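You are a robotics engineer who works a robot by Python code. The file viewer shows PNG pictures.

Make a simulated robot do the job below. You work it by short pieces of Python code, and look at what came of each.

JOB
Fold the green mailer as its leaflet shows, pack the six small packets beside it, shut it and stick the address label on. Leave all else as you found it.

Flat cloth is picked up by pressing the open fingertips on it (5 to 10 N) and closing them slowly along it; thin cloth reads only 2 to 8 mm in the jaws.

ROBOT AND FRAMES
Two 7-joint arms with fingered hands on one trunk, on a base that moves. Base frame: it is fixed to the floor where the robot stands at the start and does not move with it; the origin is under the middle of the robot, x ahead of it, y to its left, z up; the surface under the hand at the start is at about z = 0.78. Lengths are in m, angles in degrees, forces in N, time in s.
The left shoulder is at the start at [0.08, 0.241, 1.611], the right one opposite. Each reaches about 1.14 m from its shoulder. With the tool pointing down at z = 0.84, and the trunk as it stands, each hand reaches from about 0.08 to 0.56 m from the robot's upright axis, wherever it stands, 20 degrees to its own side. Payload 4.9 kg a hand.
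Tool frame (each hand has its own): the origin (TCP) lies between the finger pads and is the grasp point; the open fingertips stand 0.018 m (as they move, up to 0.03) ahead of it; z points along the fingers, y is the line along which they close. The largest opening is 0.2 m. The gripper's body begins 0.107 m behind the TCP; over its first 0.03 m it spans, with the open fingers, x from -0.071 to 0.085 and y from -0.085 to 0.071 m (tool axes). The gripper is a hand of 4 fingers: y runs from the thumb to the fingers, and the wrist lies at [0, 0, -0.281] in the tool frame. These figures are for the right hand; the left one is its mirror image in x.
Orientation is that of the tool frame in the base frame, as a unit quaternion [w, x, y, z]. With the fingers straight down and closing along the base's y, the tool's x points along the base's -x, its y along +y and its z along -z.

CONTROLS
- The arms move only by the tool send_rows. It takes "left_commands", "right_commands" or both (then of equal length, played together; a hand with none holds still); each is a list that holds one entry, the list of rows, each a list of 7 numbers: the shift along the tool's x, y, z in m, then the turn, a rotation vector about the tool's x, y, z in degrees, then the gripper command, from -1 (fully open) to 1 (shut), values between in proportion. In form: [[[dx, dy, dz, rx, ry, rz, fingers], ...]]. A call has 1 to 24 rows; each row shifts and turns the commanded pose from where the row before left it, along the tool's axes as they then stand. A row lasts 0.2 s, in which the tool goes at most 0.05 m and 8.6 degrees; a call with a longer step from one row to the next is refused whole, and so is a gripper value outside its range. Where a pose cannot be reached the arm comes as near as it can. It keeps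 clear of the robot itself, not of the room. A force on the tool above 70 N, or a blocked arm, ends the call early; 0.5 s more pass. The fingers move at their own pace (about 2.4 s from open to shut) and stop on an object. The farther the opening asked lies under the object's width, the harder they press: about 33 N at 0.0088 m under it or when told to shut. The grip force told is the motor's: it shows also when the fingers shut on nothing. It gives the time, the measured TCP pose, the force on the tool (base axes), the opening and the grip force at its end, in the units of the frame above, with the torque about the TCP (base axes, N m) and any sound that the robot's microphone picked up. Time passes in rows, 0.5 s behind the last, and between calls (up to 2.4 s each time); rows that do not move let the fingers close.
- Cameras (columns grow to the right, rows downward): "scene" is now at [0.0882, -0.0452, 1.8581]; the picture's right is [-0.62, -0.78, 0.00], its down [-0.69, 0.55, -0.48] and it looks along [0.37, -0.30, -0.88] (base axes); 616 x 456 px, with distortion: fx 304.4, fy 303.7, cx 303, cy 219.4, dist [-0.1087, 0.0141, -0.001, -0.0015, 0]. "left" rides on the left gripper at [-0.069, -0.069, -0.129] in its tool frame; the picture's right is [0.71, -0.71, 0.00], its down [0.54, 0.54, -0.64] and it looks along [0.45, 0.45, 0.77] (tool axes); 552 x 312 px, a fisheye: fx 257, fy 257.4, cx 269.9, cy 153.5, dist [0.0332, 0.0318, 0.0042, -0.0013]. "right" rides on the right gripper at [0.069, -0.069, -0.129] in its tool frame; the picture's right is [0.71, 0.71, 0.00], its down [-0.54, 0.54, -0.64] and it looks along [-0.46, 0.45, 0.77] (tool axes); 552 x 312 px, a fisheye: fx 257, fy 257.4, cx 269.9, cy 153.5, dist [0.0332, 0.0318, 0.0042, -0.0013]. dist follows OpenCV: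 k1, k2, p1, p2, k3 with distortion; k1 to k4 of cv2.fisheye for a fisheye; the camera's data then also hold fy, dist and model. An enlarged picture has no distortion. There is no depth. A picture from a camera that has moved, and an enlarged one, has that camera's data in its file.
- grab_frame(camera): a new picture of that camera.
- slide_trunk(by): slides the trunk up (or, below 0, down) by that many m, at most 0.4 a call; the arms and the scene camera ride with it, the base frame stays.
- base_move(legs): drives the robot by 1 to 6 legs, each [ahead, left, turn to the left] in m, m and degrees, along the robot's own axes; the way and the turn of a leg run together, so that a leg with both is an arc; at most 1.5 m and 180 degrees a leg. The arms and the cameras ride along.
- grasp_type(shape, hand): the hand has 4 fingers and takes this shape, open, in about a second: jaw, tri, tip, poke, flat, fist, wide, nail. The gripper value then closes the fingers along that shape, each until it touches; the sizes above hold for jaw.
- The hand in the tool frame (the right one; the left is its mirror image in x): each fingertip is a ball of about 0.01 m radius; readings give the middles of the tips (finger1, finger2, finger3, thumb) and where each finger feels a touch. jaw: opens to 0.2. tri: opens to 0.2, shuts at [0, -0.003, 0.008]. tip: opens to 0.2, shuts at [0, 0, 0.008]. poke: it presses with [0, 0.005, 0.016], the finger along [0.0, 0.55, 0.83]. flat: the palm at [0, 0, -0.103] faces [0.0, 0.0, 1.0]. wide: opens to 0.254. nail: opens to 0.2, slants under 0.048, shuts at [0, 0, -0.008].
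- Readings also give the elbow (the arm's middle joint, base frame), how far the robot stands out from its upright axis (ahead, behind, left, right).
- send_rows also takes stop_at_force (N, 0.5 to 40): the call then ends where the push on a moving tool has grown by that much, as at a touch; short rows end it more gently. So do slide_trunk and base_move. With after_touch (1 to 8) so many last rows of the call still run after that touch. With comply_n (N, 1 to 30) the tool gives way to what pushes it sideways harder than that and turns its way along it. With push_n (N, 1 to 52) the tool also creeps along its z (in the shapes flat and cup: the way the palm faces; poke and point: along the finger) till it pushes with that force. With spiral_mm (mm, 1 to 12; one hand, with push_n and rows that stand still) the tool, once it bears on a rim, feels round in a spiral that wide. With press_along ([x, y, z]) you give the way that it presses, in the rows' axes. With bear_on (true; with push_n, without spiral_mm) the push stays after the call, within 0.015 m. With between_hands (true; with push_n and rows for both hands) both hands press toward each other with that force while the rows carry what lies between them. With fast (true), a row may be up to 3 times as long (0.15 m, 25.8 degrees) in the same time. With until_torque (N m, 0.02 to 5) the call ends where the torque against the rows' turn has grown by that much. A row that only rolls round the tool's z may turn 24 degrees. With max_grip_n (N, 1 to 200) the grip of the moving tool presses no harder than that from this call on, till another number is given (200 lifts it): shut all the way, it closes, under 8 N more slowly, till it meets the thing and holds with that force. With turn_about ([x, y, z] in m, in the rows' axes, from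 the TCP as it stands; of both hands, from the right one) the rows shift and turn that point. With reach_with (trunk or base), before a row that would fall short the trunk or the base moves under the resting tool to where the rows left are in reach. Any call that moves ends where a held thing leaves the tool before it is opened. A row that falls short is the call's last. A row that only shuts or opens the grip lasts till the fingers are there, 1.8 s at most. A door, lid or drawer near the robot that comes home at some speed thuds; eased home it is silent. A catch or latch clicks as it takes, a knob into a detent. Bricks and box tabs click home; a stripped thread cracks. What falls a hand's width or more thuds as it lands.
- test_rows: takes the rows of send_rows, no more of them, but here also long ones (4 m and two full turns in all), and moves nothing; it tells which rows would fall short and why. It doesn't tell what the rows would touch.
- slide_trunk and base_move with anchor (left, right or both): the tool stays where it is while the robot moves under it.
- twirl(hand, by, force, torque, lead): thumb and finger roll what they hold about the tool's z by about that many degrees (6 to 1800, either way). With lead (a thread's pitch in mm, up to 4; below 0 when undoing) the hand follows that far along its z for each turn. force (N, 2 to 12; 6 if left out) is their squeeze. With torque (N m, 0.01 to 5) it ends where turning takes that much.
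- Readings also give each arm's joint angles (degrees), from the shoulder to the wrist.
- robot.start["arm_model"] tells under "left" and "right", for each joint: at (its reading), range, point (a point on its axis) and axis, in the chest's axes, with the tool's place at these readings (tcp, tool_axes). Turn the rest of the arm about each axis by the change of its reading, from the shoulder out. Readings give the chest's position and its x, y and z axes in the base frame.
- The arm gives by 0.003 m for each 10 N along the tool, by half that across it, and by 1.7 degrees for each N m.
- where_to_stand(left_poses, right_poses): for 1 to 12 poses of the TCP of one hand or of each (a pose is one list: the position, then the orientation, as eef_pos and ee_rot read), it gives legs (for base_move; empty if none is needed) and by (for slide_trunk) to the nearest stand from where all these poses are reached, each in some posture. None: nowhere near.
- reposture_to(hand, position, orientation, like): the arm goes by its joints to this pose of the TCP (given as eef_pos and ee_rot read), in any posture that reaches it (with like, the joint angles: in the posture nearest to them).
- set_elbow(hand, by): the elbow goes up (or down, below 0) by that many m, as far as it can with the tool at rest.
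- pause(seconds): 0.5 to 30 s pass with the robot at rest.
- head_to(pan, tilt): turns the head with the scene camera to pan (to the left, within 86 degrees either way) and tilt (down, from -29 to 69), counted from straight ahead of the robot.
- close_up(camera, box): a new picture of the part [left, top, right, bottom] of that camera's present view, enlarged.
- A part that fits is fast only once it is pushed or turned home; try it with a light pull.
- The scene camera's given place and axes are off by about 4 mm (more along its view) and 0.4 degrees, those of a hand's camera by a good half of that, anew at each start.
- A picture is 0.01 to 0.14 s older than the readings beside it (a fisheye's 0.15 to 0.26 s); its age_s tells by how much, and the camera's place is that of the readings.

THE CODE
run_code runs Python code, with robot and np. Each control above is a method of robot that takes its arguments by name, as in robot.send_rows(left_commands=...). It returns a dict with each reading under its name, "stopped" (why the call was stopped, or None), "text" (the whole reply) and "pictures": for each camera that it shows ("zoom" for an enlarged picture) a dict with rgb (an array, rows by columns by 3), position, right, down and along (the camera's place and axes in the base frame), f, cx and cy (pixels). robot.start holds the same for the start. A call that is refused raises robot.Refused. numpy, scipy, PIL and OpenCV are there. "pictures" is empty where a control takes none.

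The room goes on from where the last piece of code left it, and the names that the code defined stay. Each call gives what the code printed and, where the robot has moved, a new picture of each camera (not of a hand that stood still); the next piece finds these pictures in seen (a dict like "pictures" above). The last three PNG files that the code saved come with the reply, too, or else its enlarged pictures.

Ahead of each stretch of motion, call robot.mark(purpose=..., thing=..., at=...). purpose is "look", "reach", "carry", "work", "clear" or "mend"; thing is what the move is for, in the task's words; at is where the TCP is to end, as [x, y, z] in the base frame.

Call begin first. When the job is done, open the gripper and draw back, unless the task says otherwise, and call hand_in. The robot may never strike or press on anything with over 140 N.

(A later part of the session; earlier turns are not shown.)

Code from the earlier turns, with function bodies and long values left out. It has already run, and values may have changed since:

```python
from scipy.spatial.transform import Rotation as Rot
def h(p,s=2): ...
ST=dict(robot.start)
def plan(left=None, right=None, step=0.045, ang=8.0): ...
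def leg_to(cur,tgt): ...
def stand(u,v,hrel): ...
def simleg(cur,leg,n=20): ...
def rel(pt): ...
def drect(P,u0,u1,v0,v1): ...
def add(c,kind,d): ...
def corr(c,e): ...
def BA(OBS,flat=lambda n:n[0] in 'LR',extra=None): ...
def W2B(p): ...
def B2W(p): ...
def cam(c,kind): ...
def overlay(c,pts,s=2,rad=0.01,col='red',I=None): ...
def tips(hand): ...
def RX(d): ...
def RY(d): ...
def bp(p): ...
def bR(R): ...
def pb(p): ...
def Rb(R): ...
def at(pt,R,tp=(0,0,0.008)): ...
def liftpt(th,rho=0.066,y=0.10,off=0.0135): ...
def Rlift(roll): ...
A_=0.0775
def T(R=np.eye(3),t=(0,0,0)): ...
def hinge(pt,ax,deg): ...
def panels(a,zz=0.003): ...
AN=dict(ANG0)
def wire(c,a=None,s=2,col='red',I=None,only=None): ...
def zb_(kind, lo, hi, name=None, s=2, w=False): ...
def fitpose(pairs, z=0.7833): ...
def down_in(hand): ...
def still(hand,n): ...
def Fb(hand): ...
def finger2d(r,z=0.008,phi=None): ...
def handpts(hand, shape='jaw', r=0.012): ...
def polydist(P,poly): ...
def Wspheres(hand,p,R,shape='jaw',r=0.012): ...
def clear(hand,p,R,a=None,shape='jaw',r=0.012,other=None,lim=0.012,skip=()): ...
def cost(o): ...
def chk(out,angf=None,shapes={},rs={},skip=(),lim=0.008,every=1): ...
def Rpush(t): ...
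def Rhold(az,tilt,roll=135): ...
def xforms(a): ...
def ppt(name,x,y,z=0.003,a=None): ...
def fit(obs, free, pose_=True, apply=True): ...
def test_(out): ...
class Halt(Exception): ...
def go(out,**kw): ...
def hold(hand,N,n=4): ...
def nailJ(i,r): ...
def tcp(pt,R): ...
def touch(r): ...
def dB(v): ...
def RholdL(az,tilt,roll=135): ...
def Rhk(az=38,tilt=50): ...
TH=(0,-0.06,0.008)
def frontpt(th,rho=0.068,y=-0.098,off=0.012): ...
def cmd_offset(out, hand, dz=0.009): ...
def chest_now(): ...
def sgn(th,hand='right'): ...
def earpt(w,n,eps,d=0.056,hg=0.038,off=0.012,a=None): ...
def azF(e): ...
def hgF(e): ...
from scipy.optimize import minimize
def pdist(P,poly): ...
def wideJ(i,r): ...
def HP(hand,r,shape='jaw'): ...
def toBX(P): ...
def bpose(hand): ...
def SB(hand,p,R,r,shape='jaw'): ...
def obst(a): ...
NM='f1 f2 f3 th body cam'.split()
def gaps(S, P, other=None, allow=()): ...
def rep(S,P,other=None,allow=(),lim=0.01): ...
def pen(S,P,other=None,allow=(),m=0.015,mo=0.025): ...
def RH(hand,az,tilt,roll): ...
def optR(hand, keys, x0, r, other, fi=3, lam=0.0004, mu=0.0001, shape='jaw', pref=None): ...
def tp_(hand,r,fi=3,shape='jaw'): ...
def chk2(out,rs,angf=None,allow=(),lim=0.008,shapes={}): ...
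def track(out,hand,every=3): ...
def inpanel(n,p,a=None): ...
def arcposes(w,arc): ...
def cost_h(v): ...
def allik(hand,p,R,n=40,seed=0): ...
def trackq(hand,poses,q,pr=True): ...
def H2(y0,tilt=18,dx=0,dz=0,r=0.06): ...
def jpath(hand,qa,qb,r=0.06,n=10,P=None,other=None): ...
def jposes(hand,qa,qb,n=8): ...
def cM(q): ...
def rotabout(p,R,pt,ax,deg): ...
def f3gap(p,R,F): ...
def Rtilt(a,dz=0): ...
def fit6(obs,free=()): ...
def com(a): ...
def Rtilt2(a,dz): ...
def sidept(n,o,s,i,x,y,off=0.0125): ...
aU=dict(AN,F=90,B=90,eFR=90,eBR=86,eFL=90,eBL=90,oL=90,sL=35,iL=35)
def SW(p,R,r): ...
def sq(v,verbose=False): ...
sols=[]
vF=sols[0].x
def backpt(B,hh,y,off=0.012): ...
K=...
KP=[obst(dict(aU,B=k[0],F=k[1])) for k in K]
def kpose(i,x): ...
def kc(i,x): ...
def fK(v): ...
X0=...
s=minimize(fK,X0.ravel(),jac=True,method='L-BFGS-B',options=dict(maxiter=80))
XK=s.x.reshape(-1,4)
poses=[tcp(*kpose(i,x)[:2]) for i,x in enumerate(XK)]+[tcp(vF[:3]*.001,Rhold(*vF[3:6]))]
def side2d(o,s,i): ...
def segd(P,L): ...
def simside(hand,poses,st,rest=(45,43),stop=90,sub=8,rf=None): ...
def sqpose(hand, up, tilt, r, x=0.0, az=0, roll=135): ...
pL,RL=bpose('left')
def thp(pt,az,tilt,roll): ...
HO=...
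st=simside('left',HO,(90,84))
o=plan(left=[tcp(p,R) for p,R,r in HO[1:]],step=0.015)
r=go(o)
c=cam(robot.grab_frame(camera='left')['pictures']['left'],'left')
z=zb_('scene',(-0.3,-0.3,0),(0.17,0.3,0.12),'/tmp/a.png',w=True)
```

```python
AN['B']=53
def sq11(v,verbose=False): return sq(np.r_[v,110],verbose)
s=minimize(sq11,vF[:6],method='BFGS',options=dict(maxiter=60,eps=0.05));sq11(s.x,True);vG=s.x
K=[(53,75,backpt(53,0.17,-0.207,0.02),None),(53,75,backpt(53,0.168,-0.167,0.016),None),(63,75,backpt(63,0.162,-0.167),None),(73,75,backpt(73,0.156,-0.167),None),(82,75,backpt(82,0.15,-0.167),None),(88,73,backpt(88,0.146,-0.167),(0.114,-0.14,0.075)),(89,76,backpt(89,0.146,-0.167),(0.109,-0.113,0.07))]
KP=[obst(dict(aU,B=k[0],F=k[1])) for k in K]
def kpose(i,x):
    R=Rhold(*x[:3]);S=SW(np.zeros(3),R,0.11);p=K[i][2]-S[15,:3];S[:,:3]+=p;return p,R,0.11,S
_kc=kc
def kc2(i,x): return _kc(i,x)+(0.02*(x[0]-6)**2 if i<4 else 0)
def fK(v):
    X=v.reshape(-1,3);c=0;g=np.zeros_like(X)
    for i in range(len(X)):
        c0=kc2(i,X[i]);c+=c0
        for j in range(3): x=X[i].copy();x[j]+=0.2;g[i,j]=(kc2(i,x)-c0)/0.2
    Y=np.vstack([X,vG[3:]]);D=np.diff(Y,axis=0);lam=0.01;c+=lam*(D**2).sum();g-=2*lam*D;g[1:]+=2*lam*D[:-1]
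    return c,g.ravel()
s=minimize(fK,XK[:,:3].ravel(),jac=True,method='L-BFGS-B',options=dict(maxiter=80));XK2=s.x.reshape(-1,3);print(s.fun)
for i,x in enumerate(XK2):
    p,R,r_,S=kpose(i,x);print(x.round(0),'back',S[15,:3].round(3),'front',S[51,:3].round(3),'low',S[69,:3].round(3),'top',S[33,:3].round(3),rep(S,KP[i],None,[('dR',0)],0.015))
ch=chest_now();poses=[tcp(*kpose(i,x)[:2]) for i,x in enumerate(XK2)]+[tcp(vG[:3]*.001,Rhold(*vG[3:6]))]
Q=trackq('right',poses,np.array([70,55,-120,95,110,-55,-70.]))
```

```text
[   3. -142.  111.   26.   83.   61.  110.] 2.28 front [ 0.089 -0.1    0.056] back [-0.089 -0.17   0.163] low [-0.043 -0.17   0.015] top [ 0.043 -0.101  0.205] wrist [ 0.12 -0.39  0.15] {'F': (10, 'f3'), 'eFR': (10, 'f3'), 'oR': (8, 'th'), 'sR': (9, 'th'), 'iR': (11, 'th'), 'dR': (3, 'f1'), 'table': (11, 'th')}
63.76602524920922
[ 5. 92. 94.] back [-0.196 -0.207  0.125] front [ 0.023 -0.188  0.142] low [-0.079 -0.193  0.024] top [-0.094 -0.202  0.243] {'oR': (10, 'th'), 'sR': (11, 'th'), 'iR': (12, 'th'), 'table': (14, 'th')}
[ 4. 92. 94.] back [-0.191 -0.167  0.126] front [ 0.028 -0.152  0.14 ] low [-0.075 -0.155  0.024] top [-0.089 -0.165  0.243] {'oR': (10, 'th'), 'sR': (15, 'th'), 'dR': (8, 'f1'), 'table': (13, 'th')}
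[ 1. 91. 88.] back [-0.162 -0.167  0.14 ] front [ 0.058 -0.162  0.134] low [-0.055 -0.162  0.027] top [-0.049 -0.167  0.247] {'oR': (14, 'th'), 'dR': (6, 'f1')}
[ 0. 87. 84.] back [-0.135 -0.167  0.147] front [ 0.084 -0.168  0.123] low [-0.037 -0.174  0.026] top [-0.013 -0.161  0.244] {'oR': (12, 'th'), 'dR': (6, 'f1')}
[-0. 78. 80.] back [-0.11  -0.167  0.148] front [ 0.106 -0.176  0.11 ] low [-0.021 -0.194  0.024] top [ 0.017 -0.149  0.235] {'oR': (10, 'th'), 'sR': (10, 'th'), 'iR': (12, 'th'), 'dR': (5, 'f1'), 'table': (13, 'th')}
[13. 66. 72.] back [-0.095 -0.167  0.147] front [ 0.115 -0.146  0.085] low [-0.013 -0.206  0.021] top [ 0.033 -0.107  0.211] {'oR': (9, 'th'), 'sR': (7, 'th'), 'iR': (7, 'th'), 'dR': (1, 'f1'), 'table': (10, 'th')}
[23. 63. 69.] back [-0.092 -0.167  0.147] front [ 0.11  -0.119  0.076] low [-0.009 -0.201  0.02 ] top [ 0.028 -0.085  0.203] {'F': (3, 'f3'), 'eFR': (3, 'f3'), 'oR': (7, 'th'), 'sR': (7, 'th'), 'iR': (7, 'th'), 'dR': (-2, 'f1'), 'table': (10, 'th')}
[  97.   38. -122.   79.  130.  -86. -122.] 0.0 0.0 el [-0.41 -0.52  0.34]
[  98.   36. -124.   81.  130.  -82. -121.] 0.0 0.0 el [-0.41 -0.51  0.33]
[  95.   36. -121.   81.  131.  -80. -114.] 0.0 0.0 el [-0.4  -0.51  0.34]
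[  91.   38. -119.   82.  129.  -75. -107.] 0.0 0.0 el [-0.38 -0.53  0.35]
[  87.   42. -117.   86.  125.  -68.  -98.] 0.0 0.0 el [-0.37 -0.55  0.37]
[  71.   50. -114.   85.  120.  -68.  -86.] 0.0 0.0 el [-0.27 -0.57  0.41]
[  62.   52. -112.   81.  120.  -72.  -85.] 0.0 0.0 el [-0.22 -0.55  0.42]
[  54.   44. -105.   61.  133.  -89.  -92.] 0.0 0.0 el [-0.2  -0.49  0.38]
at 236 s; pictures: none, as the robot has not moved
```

```python
pR,RR=bpose('right');rear=pb(tips('right'))[:2].mean(0)
pl,Rl,_=sqpose('left',(0.070,0.106),42,0.06)
p1,R1=rotabout(pR,RR,rear,[0,-1,0],-19)
oA=plan(left=[tcp(pl,Rl)],right=[tcp(p1,R1)],ang=6)
k0=kpose(0,XK2[0])
wr=[(*tcp(p1+[0.012,0,0.05],R1),0.0),(*tcp(p1+[0.012,-0.01,0.115],R1),0.0),(*tcp((0.03,-0.19,0.17),Rhold(-10,45,122)),-1.0),(*tcp((-0.03,-0.235,0.15),Rhold(3,78,100)),-1.0),(*tcp(k0[0]+[0,-0.008,0.004],k0[1]),-1.0)]
r=go(oA);print(Fb('left'),Fb('right'),pb(tips('left')).round(4))
oB=plan(right=wr,step=0.035);n=len(oB['right']);print(n)
AN.update(F=75,oL=90,sL=39,iL=39)
i0=[i for i,w in enumerate(oB['right']) if w[2]==-1][0]
chk2(oB,{'left':0.06,'right':lambda i:round(min(0.11,0.06+0.008*max(0,i-i0+1)),3)},lim=0.015)
track(oB,'right');print(test_(oB)['text'][:200])
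c=cam(robot.grab_frame(camera='left')['pictures']['left'],'left');wire(c).save('/tmp/b.png')
z=zb_('scene',(-0.3,-0.3,0),(0.17,0.3,0.12),'/tmp/a.png',w=True)
```

```text
left err mm [-0.9  0.1  3.5] deg 1.1
right err mm [-3.8  0.8  1.4] deg 0.94
left p [ 0.698  -0.7987  0.8671] F [0.2, -0.5, 6.2] T [0.16, -0.31, -0.1] w 0.1012 0.0 q [77.2, 62.1, -129.2, 108.9, 88.0, -38.6, -108.3] el [0.7796, -1.3236, 1.254]
right p [ 0.7154 -0.5835  0.8107] F [-4.2, 2.9, 22.0] T [-0.26, -0.79, 0.02] w 0.1007 0.1 q [24.2, 73.9, -132.5, 104.2, 46.2, -58.3, -31.4] el [0.8898, -0.2958, 1.3371]
  > left_touch: [-, [-0.0044, 0.0637, 0.0204], -, -]
  > right_touch: [[0.0607, 0.0066, 0.0199], [0.0054, 0.0605, 0.0196], -, -]
[-0.3564  0.4037  6.2   ] [ 4.9304 -1.3194 22.    ] [[-0.0407  0.1326  0.0517]
 [-0.0429  0.0685  0.1118]
 [ 0.0429  0.0703  0.1109]
 [ 0.0439  0.1333  0.0533]]
18
0 [('right', {'F': (-4, 'f3'), 'eFR': (14, 'f1')})]
1 [('right', {'F': (0, 'f3'), 'eFR': (14, 'f1')})]
17 [('right', {'oR': (13, 'th'), 'sR': (14, 'th'), 'iR': (14, 'th')})]
0 [  25.   76. -131.  106.   49.  -59.  -33.] err 0.0 0.0 elbow [-0.01 -0.43  0.58]
3 [  28.   84. -127.  115.   56.  -62.  -33.] err 0.0 0.0 elbow [-0.   -0.46  0.64]
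6 [  46.   83. -127.  119.   58.  -43.  -41.] err 0.0 0.0 elbow [-0.09 -0.57  0.63]
9 [  61.   82. -131.  116.   85.  -23.  -70.] err 0.0 0.0 elbow [-0.18 -0.64  0.62]
12 [  81.   63. -124.  105.  118.  -46. -110.] err 0.0 0.0 elbow [-0.32 -0.65  0.48]
15 [  87.   52. -122.   88.  135.  -69. -124.] err 0.0 0.0 elbow [-0.36 -0.6   0.42]
17 [  90.   45. -127.   80.  142.  -80. -128.] err 0.0 0.0 elbow [-0.38 -0.57  0.38]
every row is in reach
right fingertips at the last pose, as now bent (base frame): [[0.947, -0.551, 0.902], [0.895, -0.535, 0.967], [0.832, -0.52, 0.912], [0.883, -0.536, 0.846]]
at 238 s; pictures: scene, right, left, b.png, a.png
```

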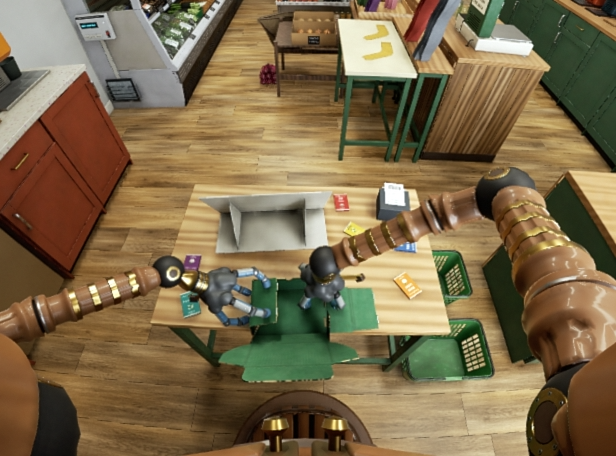

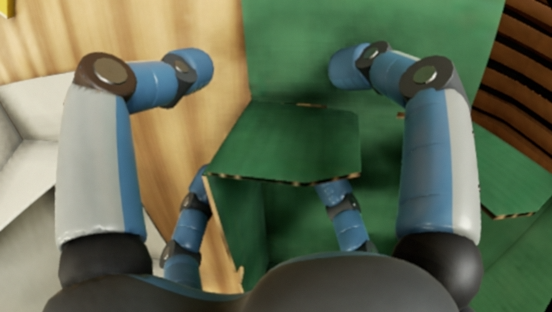

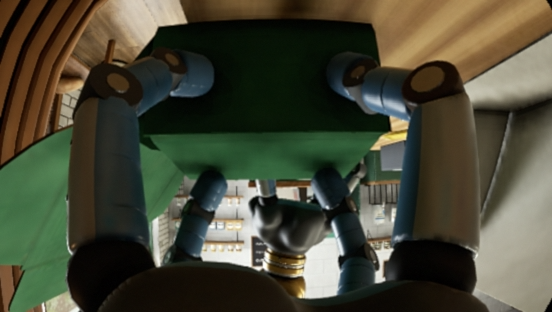

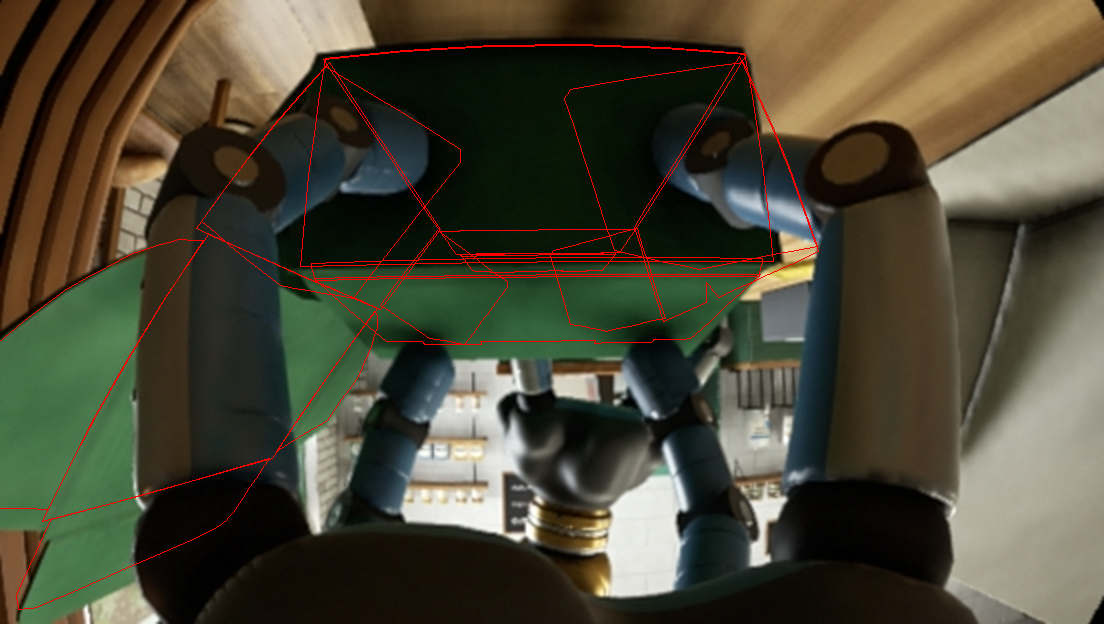

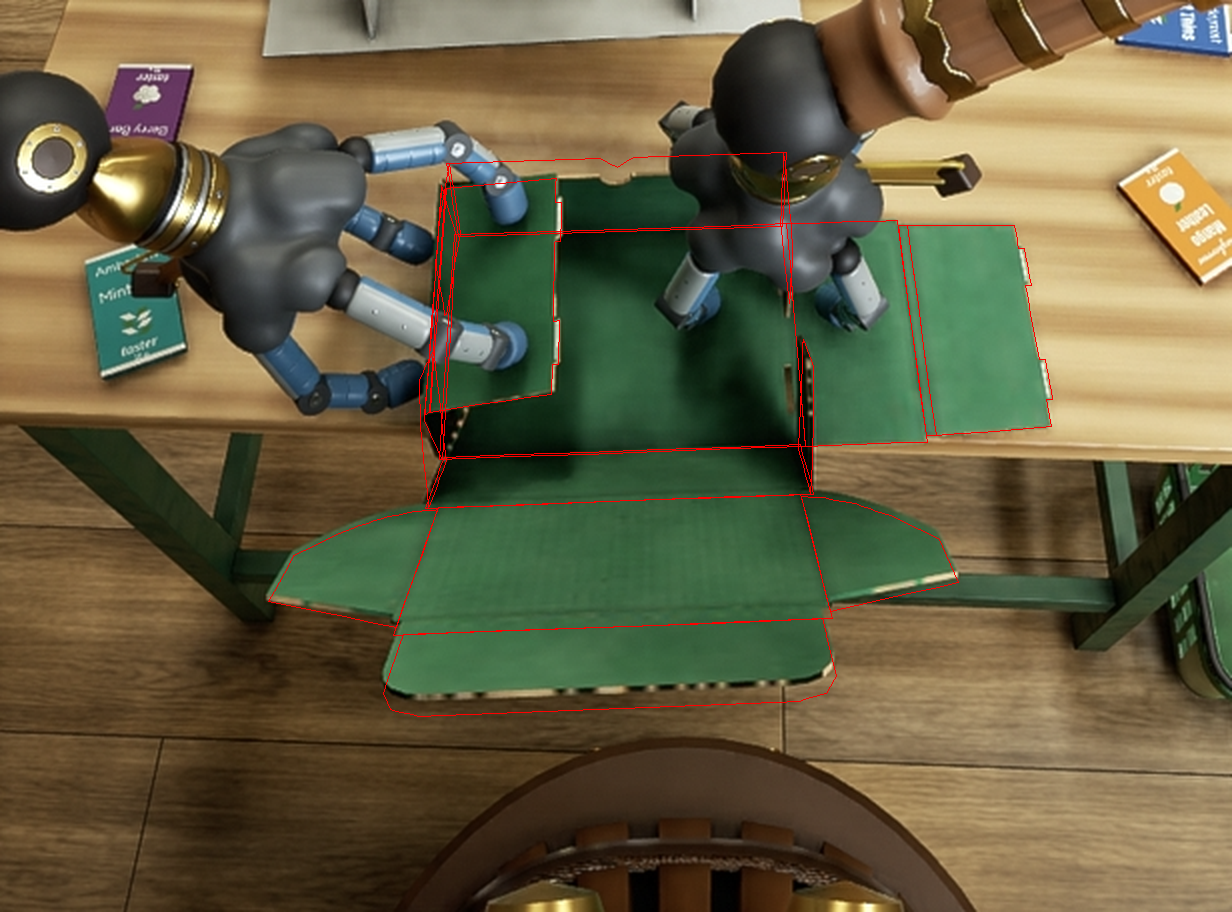

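```python
AN['F']=87
robot.mark(purpose='reach',thing='front and back walls of the mailer (hold them upright)',at=oB['right'][-1][0].tolist())
r=go(cmd_offset(oB,'right',0.008))
print(pb(tips('right')).round(4),Fb('left'),Fb('right'),touch(r))
z=zb_('scene',(-0.3,-0.3,0),(0.17,0.3,0.12),'/tmp/a.png',w=True)
cr=cam(robot.grab_frame(camera='right')['pictures']['right'],'right');wire(cr).save('/tmp/c.png')
```

```text
right err mm [  4.2  -3.1 -12.5] deg 0.99
right p [ 0.8916 -0.529   0.9126] F [-0.2, 0.3, -0.4] T [0.01, 0.03, 0.0] w 0.2 0.1 q [91.9, 45.2, -128.5, 80.9, 140.9, -79.5, -129.6] el [1.2965, -0.2924, 1.1558]
  > left_touch: [-, [-0.005, 0.0612, 0.0201], -, -]
[[-0.2013 -0.2123  0.1231]
 [-0.1011 -0.2083  0.243 ]
 [ 0.0179 -0.1945  0.1429]
 [-0.082  -0.1994  0.0237]] [0.3767 0.1345 2.3   ] [ 0.2892 -0.2153 -0.4   ] ['left_touch: [-, [-0.005, 0.0612, 0.0201], -, -]']
at 243 s; pictures: scene, right, a.png, c.png
```

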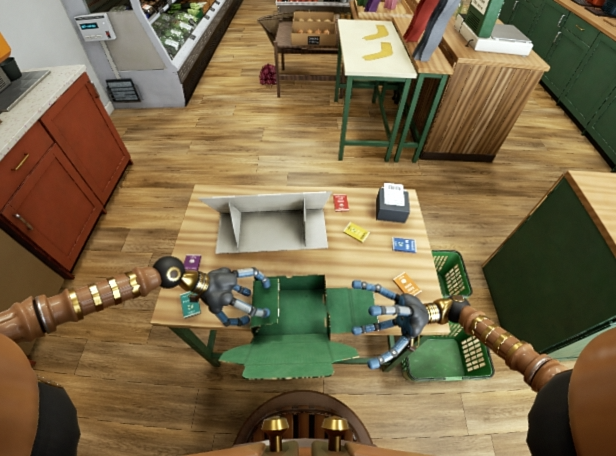

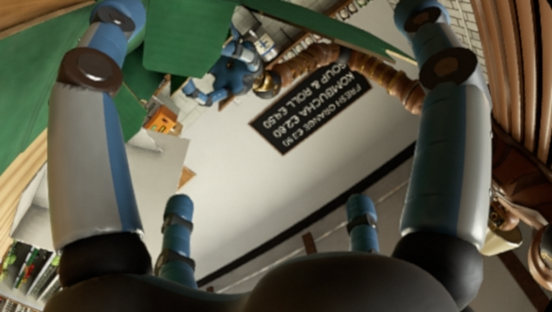

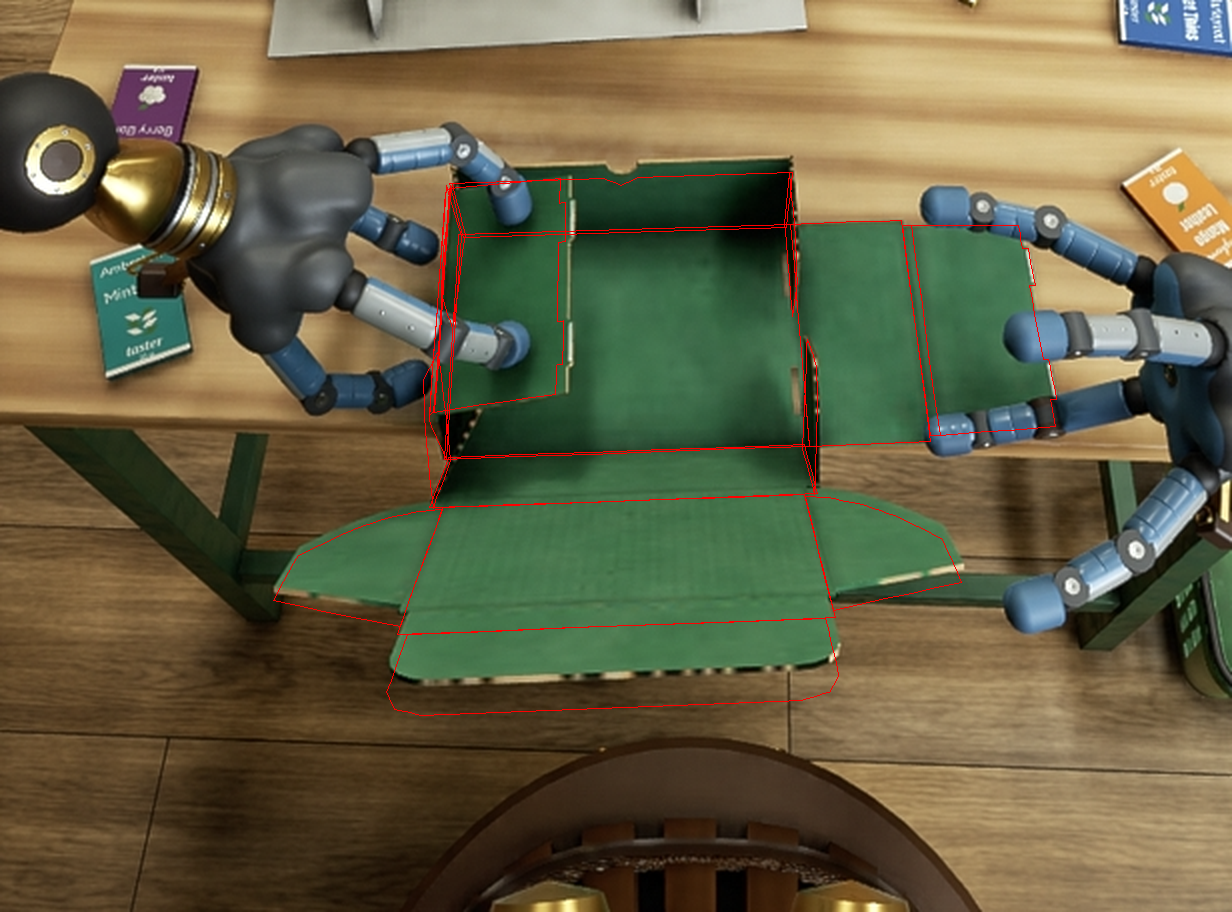

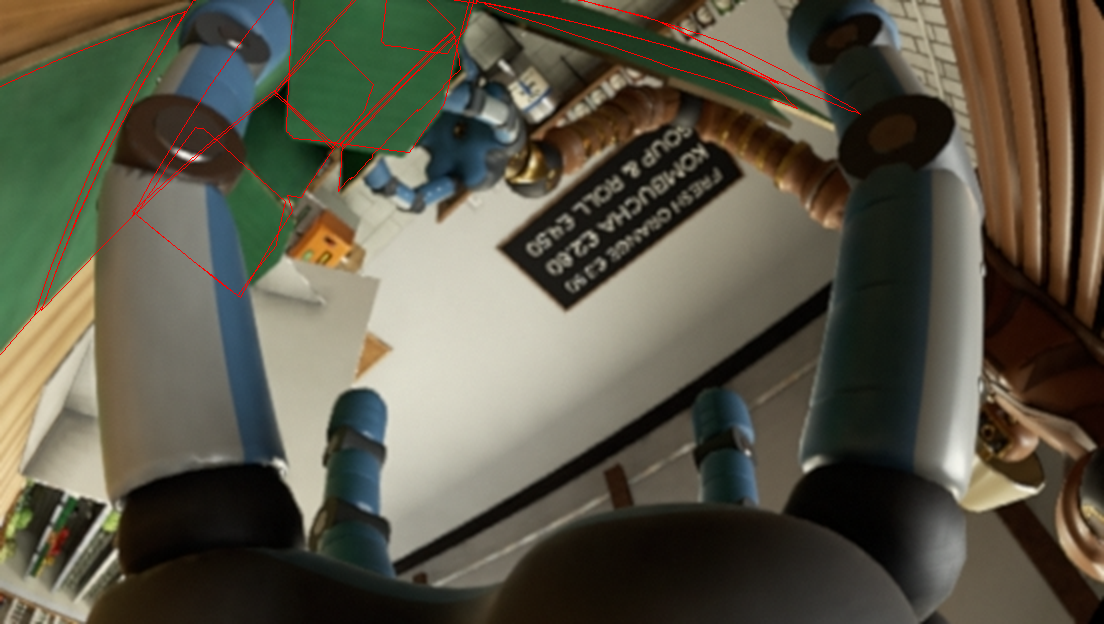

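```python
AN.update(F=79,B=55.5)
pl,Rl,_=sqpose('left',(0.078,0.110),48,0.06)
wr=[tcp(*kpose(i,XK2[i])[:2]) for i in range(1,6)]
o=plan(right=wr,step=0.02);n=len(o['right']);ol=plan(left=[tcp(pl,Rl)],step=0.004)['left'];o['left']=ol+[ol[-1]]*(n-len(ol));print(n,len(ol))
robot.mark(purpose='work',thing='front and back walls of the mailer (hold them upright)',at=tcp(vG[:3]*.001,Rhold(*vG[3:6]))[0].tolist())
r=go(o)
print(pb(tips('right')).round(4),pb(tips('left')).round(4),Fb('left'),Fb('right'),touch(r))
AN['B']=87
z=zb_('scene',(-0.2,-0.3,0),(0.17,0.25,0.25),'/tmp/a.png',w=True)
cr=cam(robot.grab_frame(camera='right')['pictures']['right'],'right');wire(cr).save('/tmp/c.png')
c=cam(robot.grab_frame(camera='left')['pictures']['left'],'left');wire(c).save('/tmp/b.png')
```

```text
12 2
right err mm [-0.9  1.5  1.8] deg 0.58
left err mm [-1.1  0.6 -1.4] deg 0.26
right p [ 0.7775 -0.5387  0.9011] F [1.5, 0.3, 0.9] T [-0.01, 0.03, 0.03] w 0.1995 0.0 q [66.8, 56.6, -120.1, 86.6, 129.8, -60.5, -90.6] el [1.159, -0.2169, 1.229]
left p [ 0.696  -0.8033  0.8624] F [-1.4, -0.1, 2.2] T [0.09, 0.04, 0.07] w 0.0998 0.0 q [80.7, 58.9, -128.5, 105.0, 97.3, -41.0, -120.5] el [0.8104, -1.3264, 1.2376]
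  > left_touch: [-, -, [0.0612, -0.0056, 0.02], -]
  > right_touch: [[0.0994, 0.0036, -0.0126], -, -, -]
[[-0.0925 -0.1688  0.1486]
 [ 0.0341 -0.1067  0.2135]
 [ 0.1167 -0.1452  0.0868]
 [-0.0106 -0.2073  0.0227]] [[-0.0414  0.1348  0.0473]
 [-0.0404  0.078   0.1075]
 [ 0.0448  0.0766  0.1088]
 [ 0.0439  0.1353  0.046 ]] [1.2849 0.5648 2.2   ] [-1.3119 -0.7868  0.9   ] ['left_touch: [-, -, [0.0612, -0.0056, 0.02], -]', 'right_touch: [[0.0994, 0.0036, -0.0126], -, -, -]']
at 246 s; pictures: scene, right, left, a.png, c.png, b.png
```

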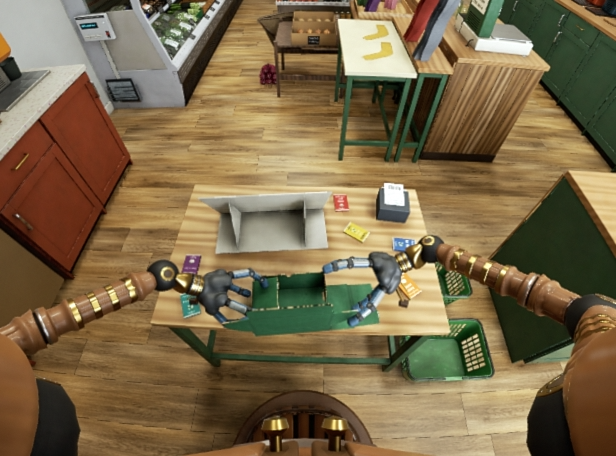

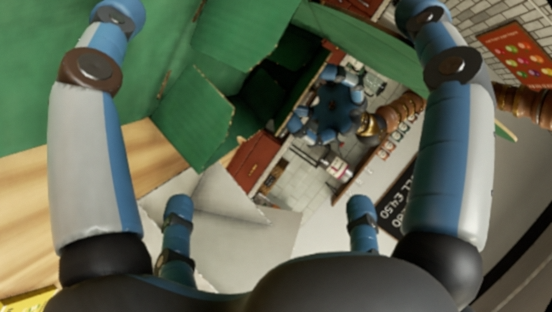

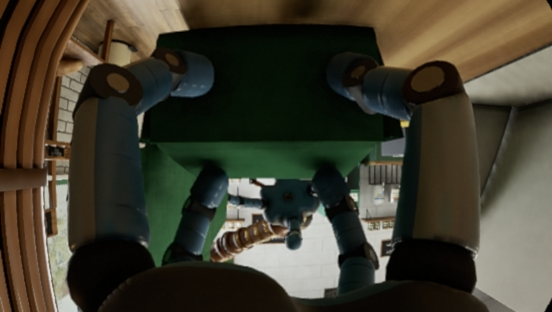

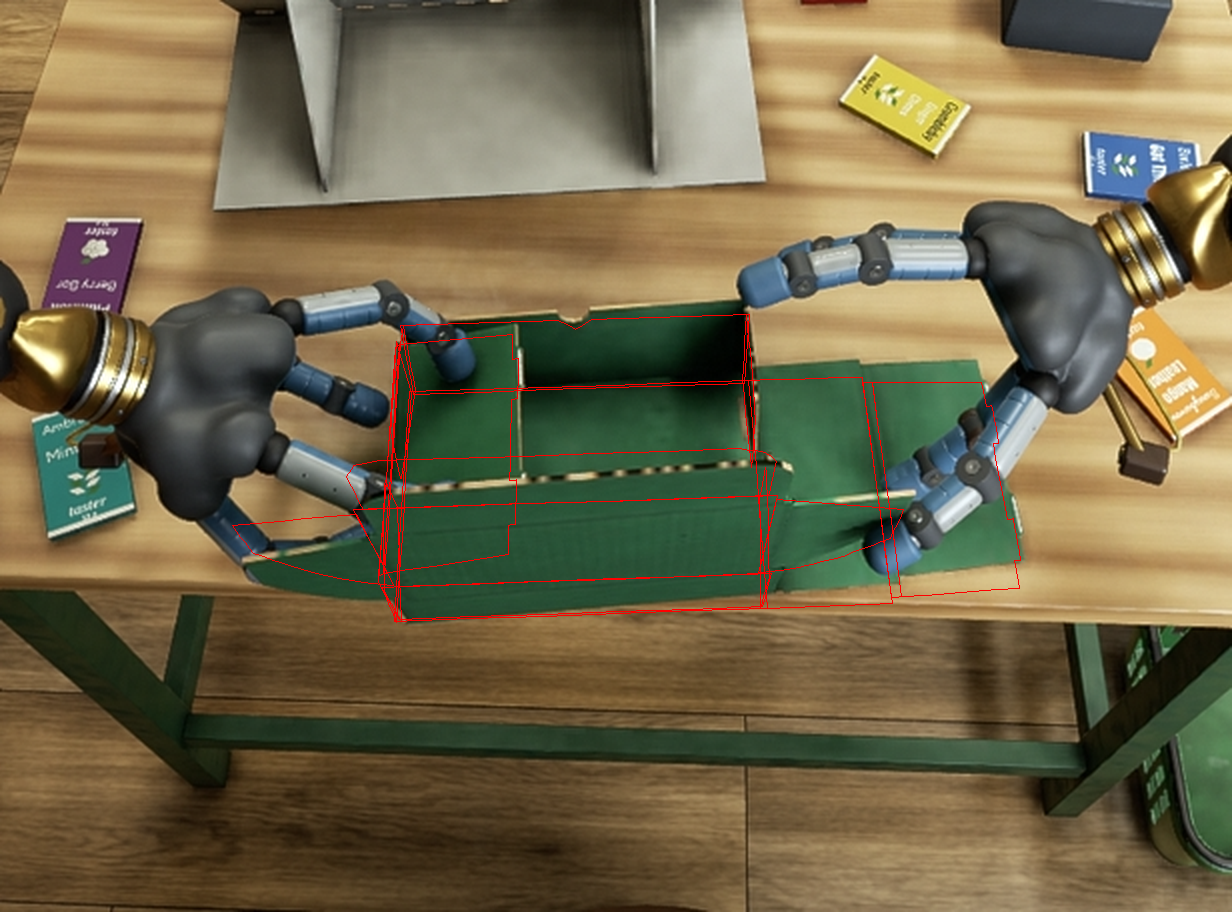

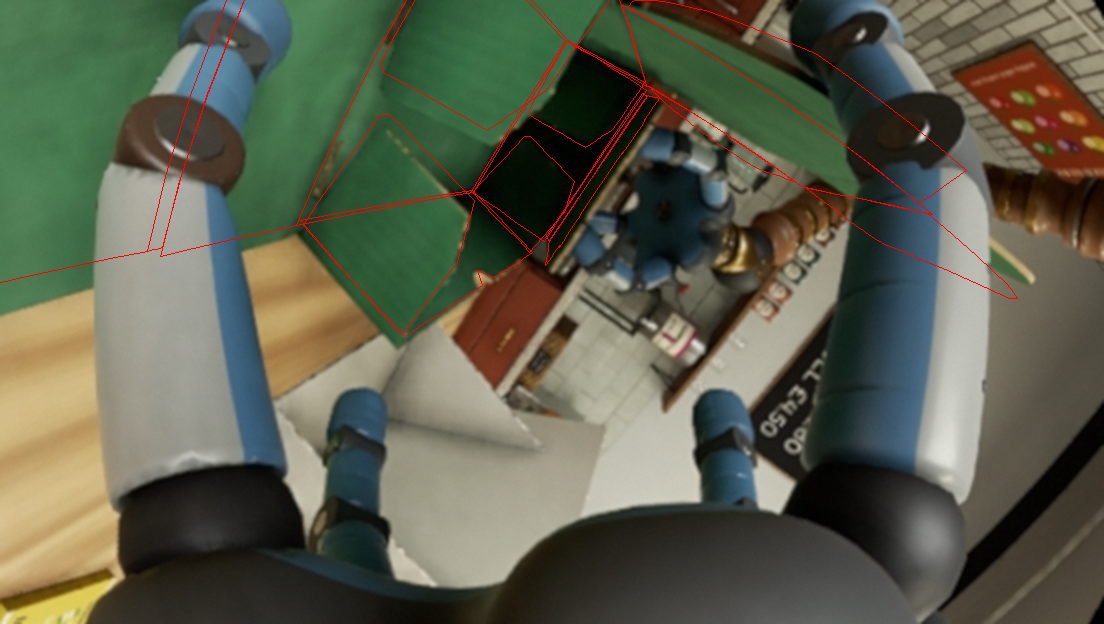

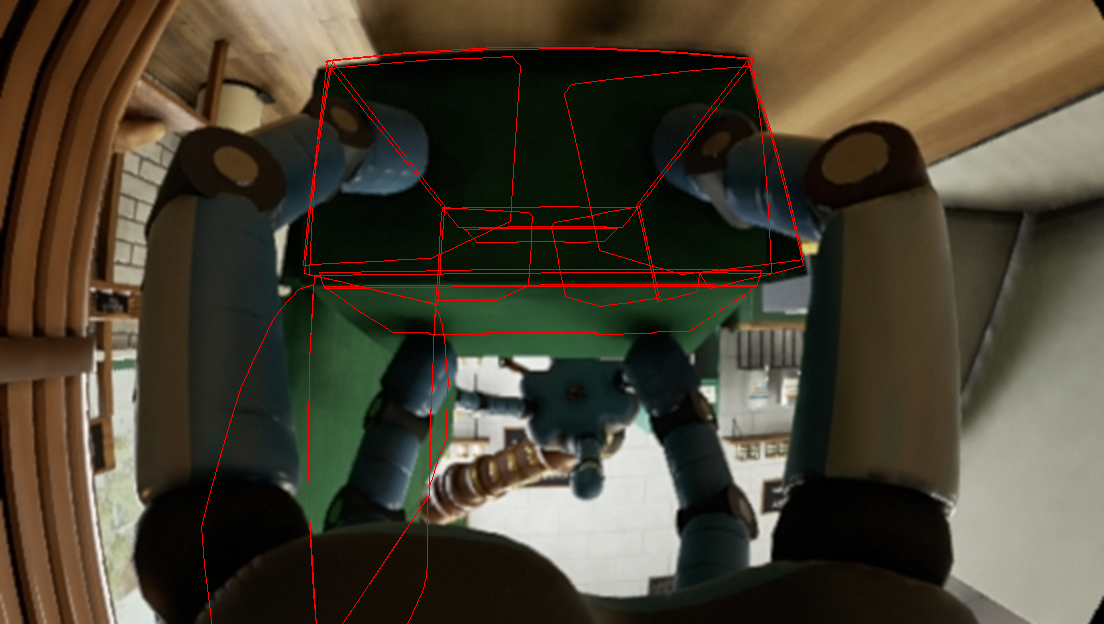

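```python
fit([(z,h((859,361)),'oR',(0.0775,-0.198)),(z,h((977,361)),'iR',(0.0706,-0.281)),(z,h((1021,559)),'iR',(-0.0706,-0.281)),(z,h((402,622)),'base',(-0.0775,0.1185,0)),(z,h((745,298)),'F',(0.155,-0.1155,0.0015)),(z,h((403,323)),'F',(0.155,0.1155,0.0015)),(z,h((243,560)),'dL',(-0.2733,0.177,0.0015)),(z,h((914,494)),'dR',(-0.2733,-0.177,0.0015)),(cr,h((401,346)),'F',(0.155,-0.1155,0.0015)),(cr,h((298,232)),'base',(0.0775,-0.1185,0.001))],['B','F','dR'])
print(pb(tips('right')).round(4),pb(tips('left')).round(4))
wire(z).save('/tmp/a.png');wire(cr).save('/tmp/c.png');wire(c).save('/tmp/b.png')
```

```text
pose [-0.0593  0.0318  3.6716] {'B': 83.4, 'F': 78.9, 'dR': 8.6} res mm [0.6 0.5 2.4 1.7 1.7 3.3 1.3 1.4 3.1 5.1]
[[-0.1034 -0.1623  0.1486]
 [ 0.0257 -0.1057  0.2135]
 [ 0.1066 -0.1477  0.0868]
 [-0.0233 -0.2043  0.0227]] [[-0.0393  0.1389  0.0473]
 [-0.0408  0.0821  0.1075]
 [ 0.0442  0.0769  0.1088]
 [ 0.0459  0.1356  0.046 ]]
at 246 s; pictures: a.png, c.png, b.png
```

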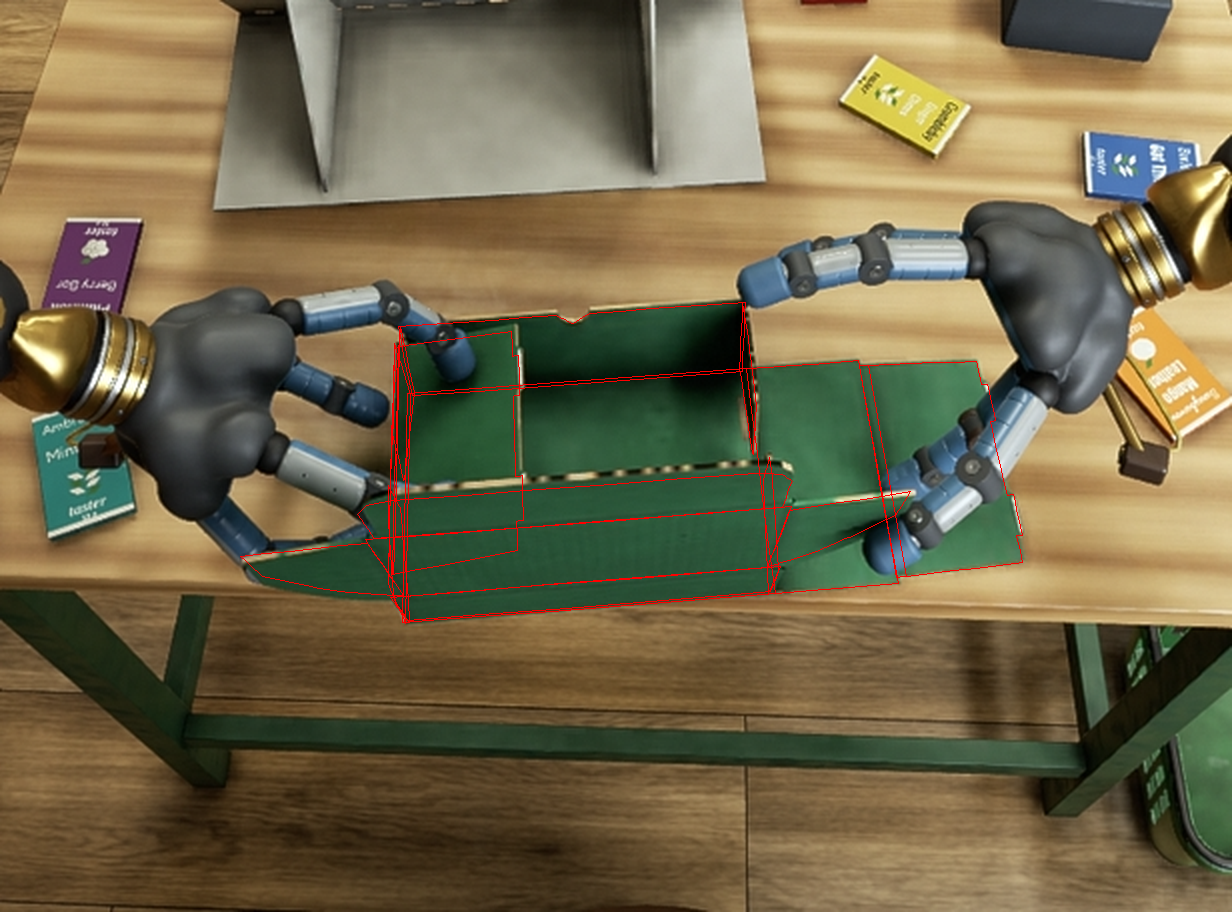

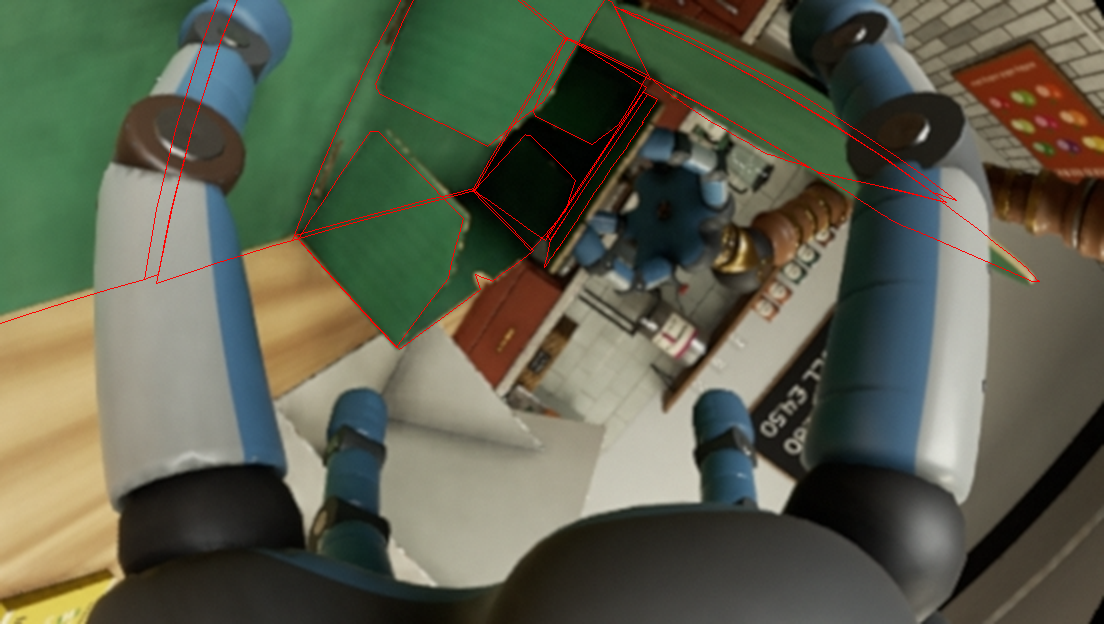

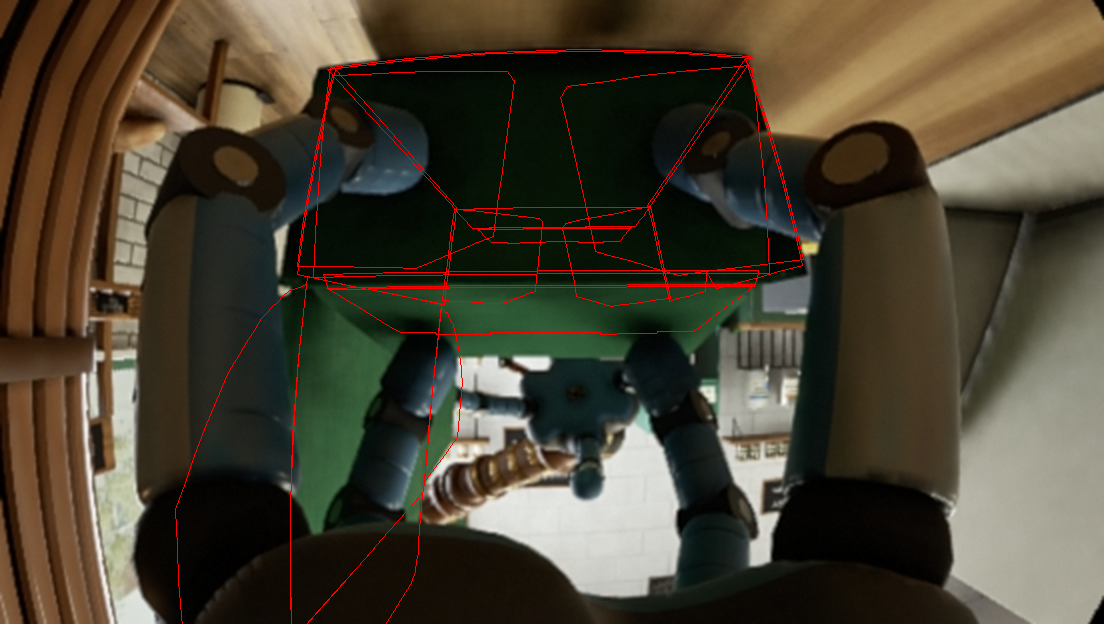

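```python
pG,RG=vG[:3]*.001,Rhold(*vG[3:6])
def via(front,x): R=Rhold(*x);return np.array(front)-R@np.array([-0.11,0,0.008]),R
p6,R6=via((0.106,-0.119,0.076),(21,66,69));p7,R7=via((0.097,-0.105,0.066),(24,74,65))
for p,R in((p6,R6),(p7,R7),(pG+[0,0,0.004],RG)):
    S=SW(p,R,0.11);print(S[[15,51,69],:3].round(3).tolist(),rep(S,obst(dict(AN,F=84,B=86)),lim=0.008))
pl,Rl,_=sqpose('left',(0.077,0.108),47,0.06)
o=plan(right=[tcp(p6,R6),tcp(p7,R7),tcp(pG+[0,0,0.004],RG)],step=0.012,ang=5);n=len(o['right']);ol=plan(left=[tcp(pl,Rl)],step=0.002,ang=1)['left'];o['left']=ol+[ol[-1]]*(n-len(ol));print(n,len(ol))
r=go(o)
print(pb(tips('right')).round(4),pb(tips('left')).round(4),Fb('left'),Fb('right'),touch(r))
AN.update(B=88,F=89)
z=zb_('scene',(-0.2,-0.3,0),(0.17,0.25,0.25),'/tmp/a.png',w=True)
cr=cam(robot.grab_frame(camera='right')['pictures']['right'],'right');wire(cr).save('/tmp/c.png')
c=cam(robot.grab_frame(camera='left')['pictures']['left'],'left');wire(c).save('/tmp/b.png')
```

```text
[[-0.097, -0.163, 0.148], [0.106, -0.119, 0.076], [-0.017, -0.194, 0.018]] {'oR': (5, 'th'), 'sR': (5, 'th'), 'iR': (8, 'th'), 'dR': (-1, 'f1'), 'table': (8, 'th')}
[[-0.096, -0.163, 0.155], [0.097, -0.105, 0.066], [-0.031, -0.178, 0.015]] {'F': (1, 'f3'), 'eFR': (3, 'f3'), 'oR': (1, 'th'), 'dR': (-3, 'f1'), 'table': (4, 'th')}
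[[-0.089, -0.17, 0.167], [0.089, -0.1, 0.06], [-0.043, -0.17, 0.019]] {'F': (-6, 'f3'), 'eFR': (-1, 'f3'), 'oR': (5, 'th'), 'dR': (-6, 'f1')}
6 3
right err mm [ 0.   0.9 -0.1] deg 0.52
left err mm [ 0.3  2.2 -0.5] deg 0.5
right p [ 0.7707 -0.5567  0.8946] F [-0.6, 1.1, -0.3] T [0.04, 0.13, -0.11] w 0.1997 0.0 q [50.6, 47.8, -109.6, 60.1, 139.3, -87.9, -94.4] el [1.07, -0.2852, 1.1778]
left p [ 0.6992 -0.7993  0.8619] F [-1.1, -1.6, 2.5] T [0.07, -0.08, -0.04] w 0.1001 0.1 q [81.2, 59.3, -129.6, 106.5, 94.3, -38.5, -116.3] el [0.8107, -1.33, 1.2362]
  > left_touch: [-, [-0.006, 0.0603, 0.0191], -, -]
  > right_touch: [[0.1007, 0.0055, -0.0045], -, [-0.1032, -0.0031, 0.0122], -]
[[-0.09   -0.1702  0.167 ]
 [ 0.0436 -0.1019  0.2094]
 [ 0.0905 -0.1009  0.061 ]
 [-0.0428 -0.1697  0.0184]] [[-0.0421  0.1326  0.0468]
 [-0.042   0.074   0.1076]
 [ 0.043   0.0742  0.1075]
 [ 0.0432  0.1328  0.0458]] [0.5785 1.8535 2.5   ] [ 0.8981 -0.8738 -0.3   ] ['left_touch: [-, [-0.006, 0.0603, 0.0191], -, -]', 'right_touch: [[0.1007, 0.0055, -0.0045], -, [-0.1032, -0.0031, 0.0122], -]']
at 248 s; pictures: scene, right, a.png, c.png, b.png
```

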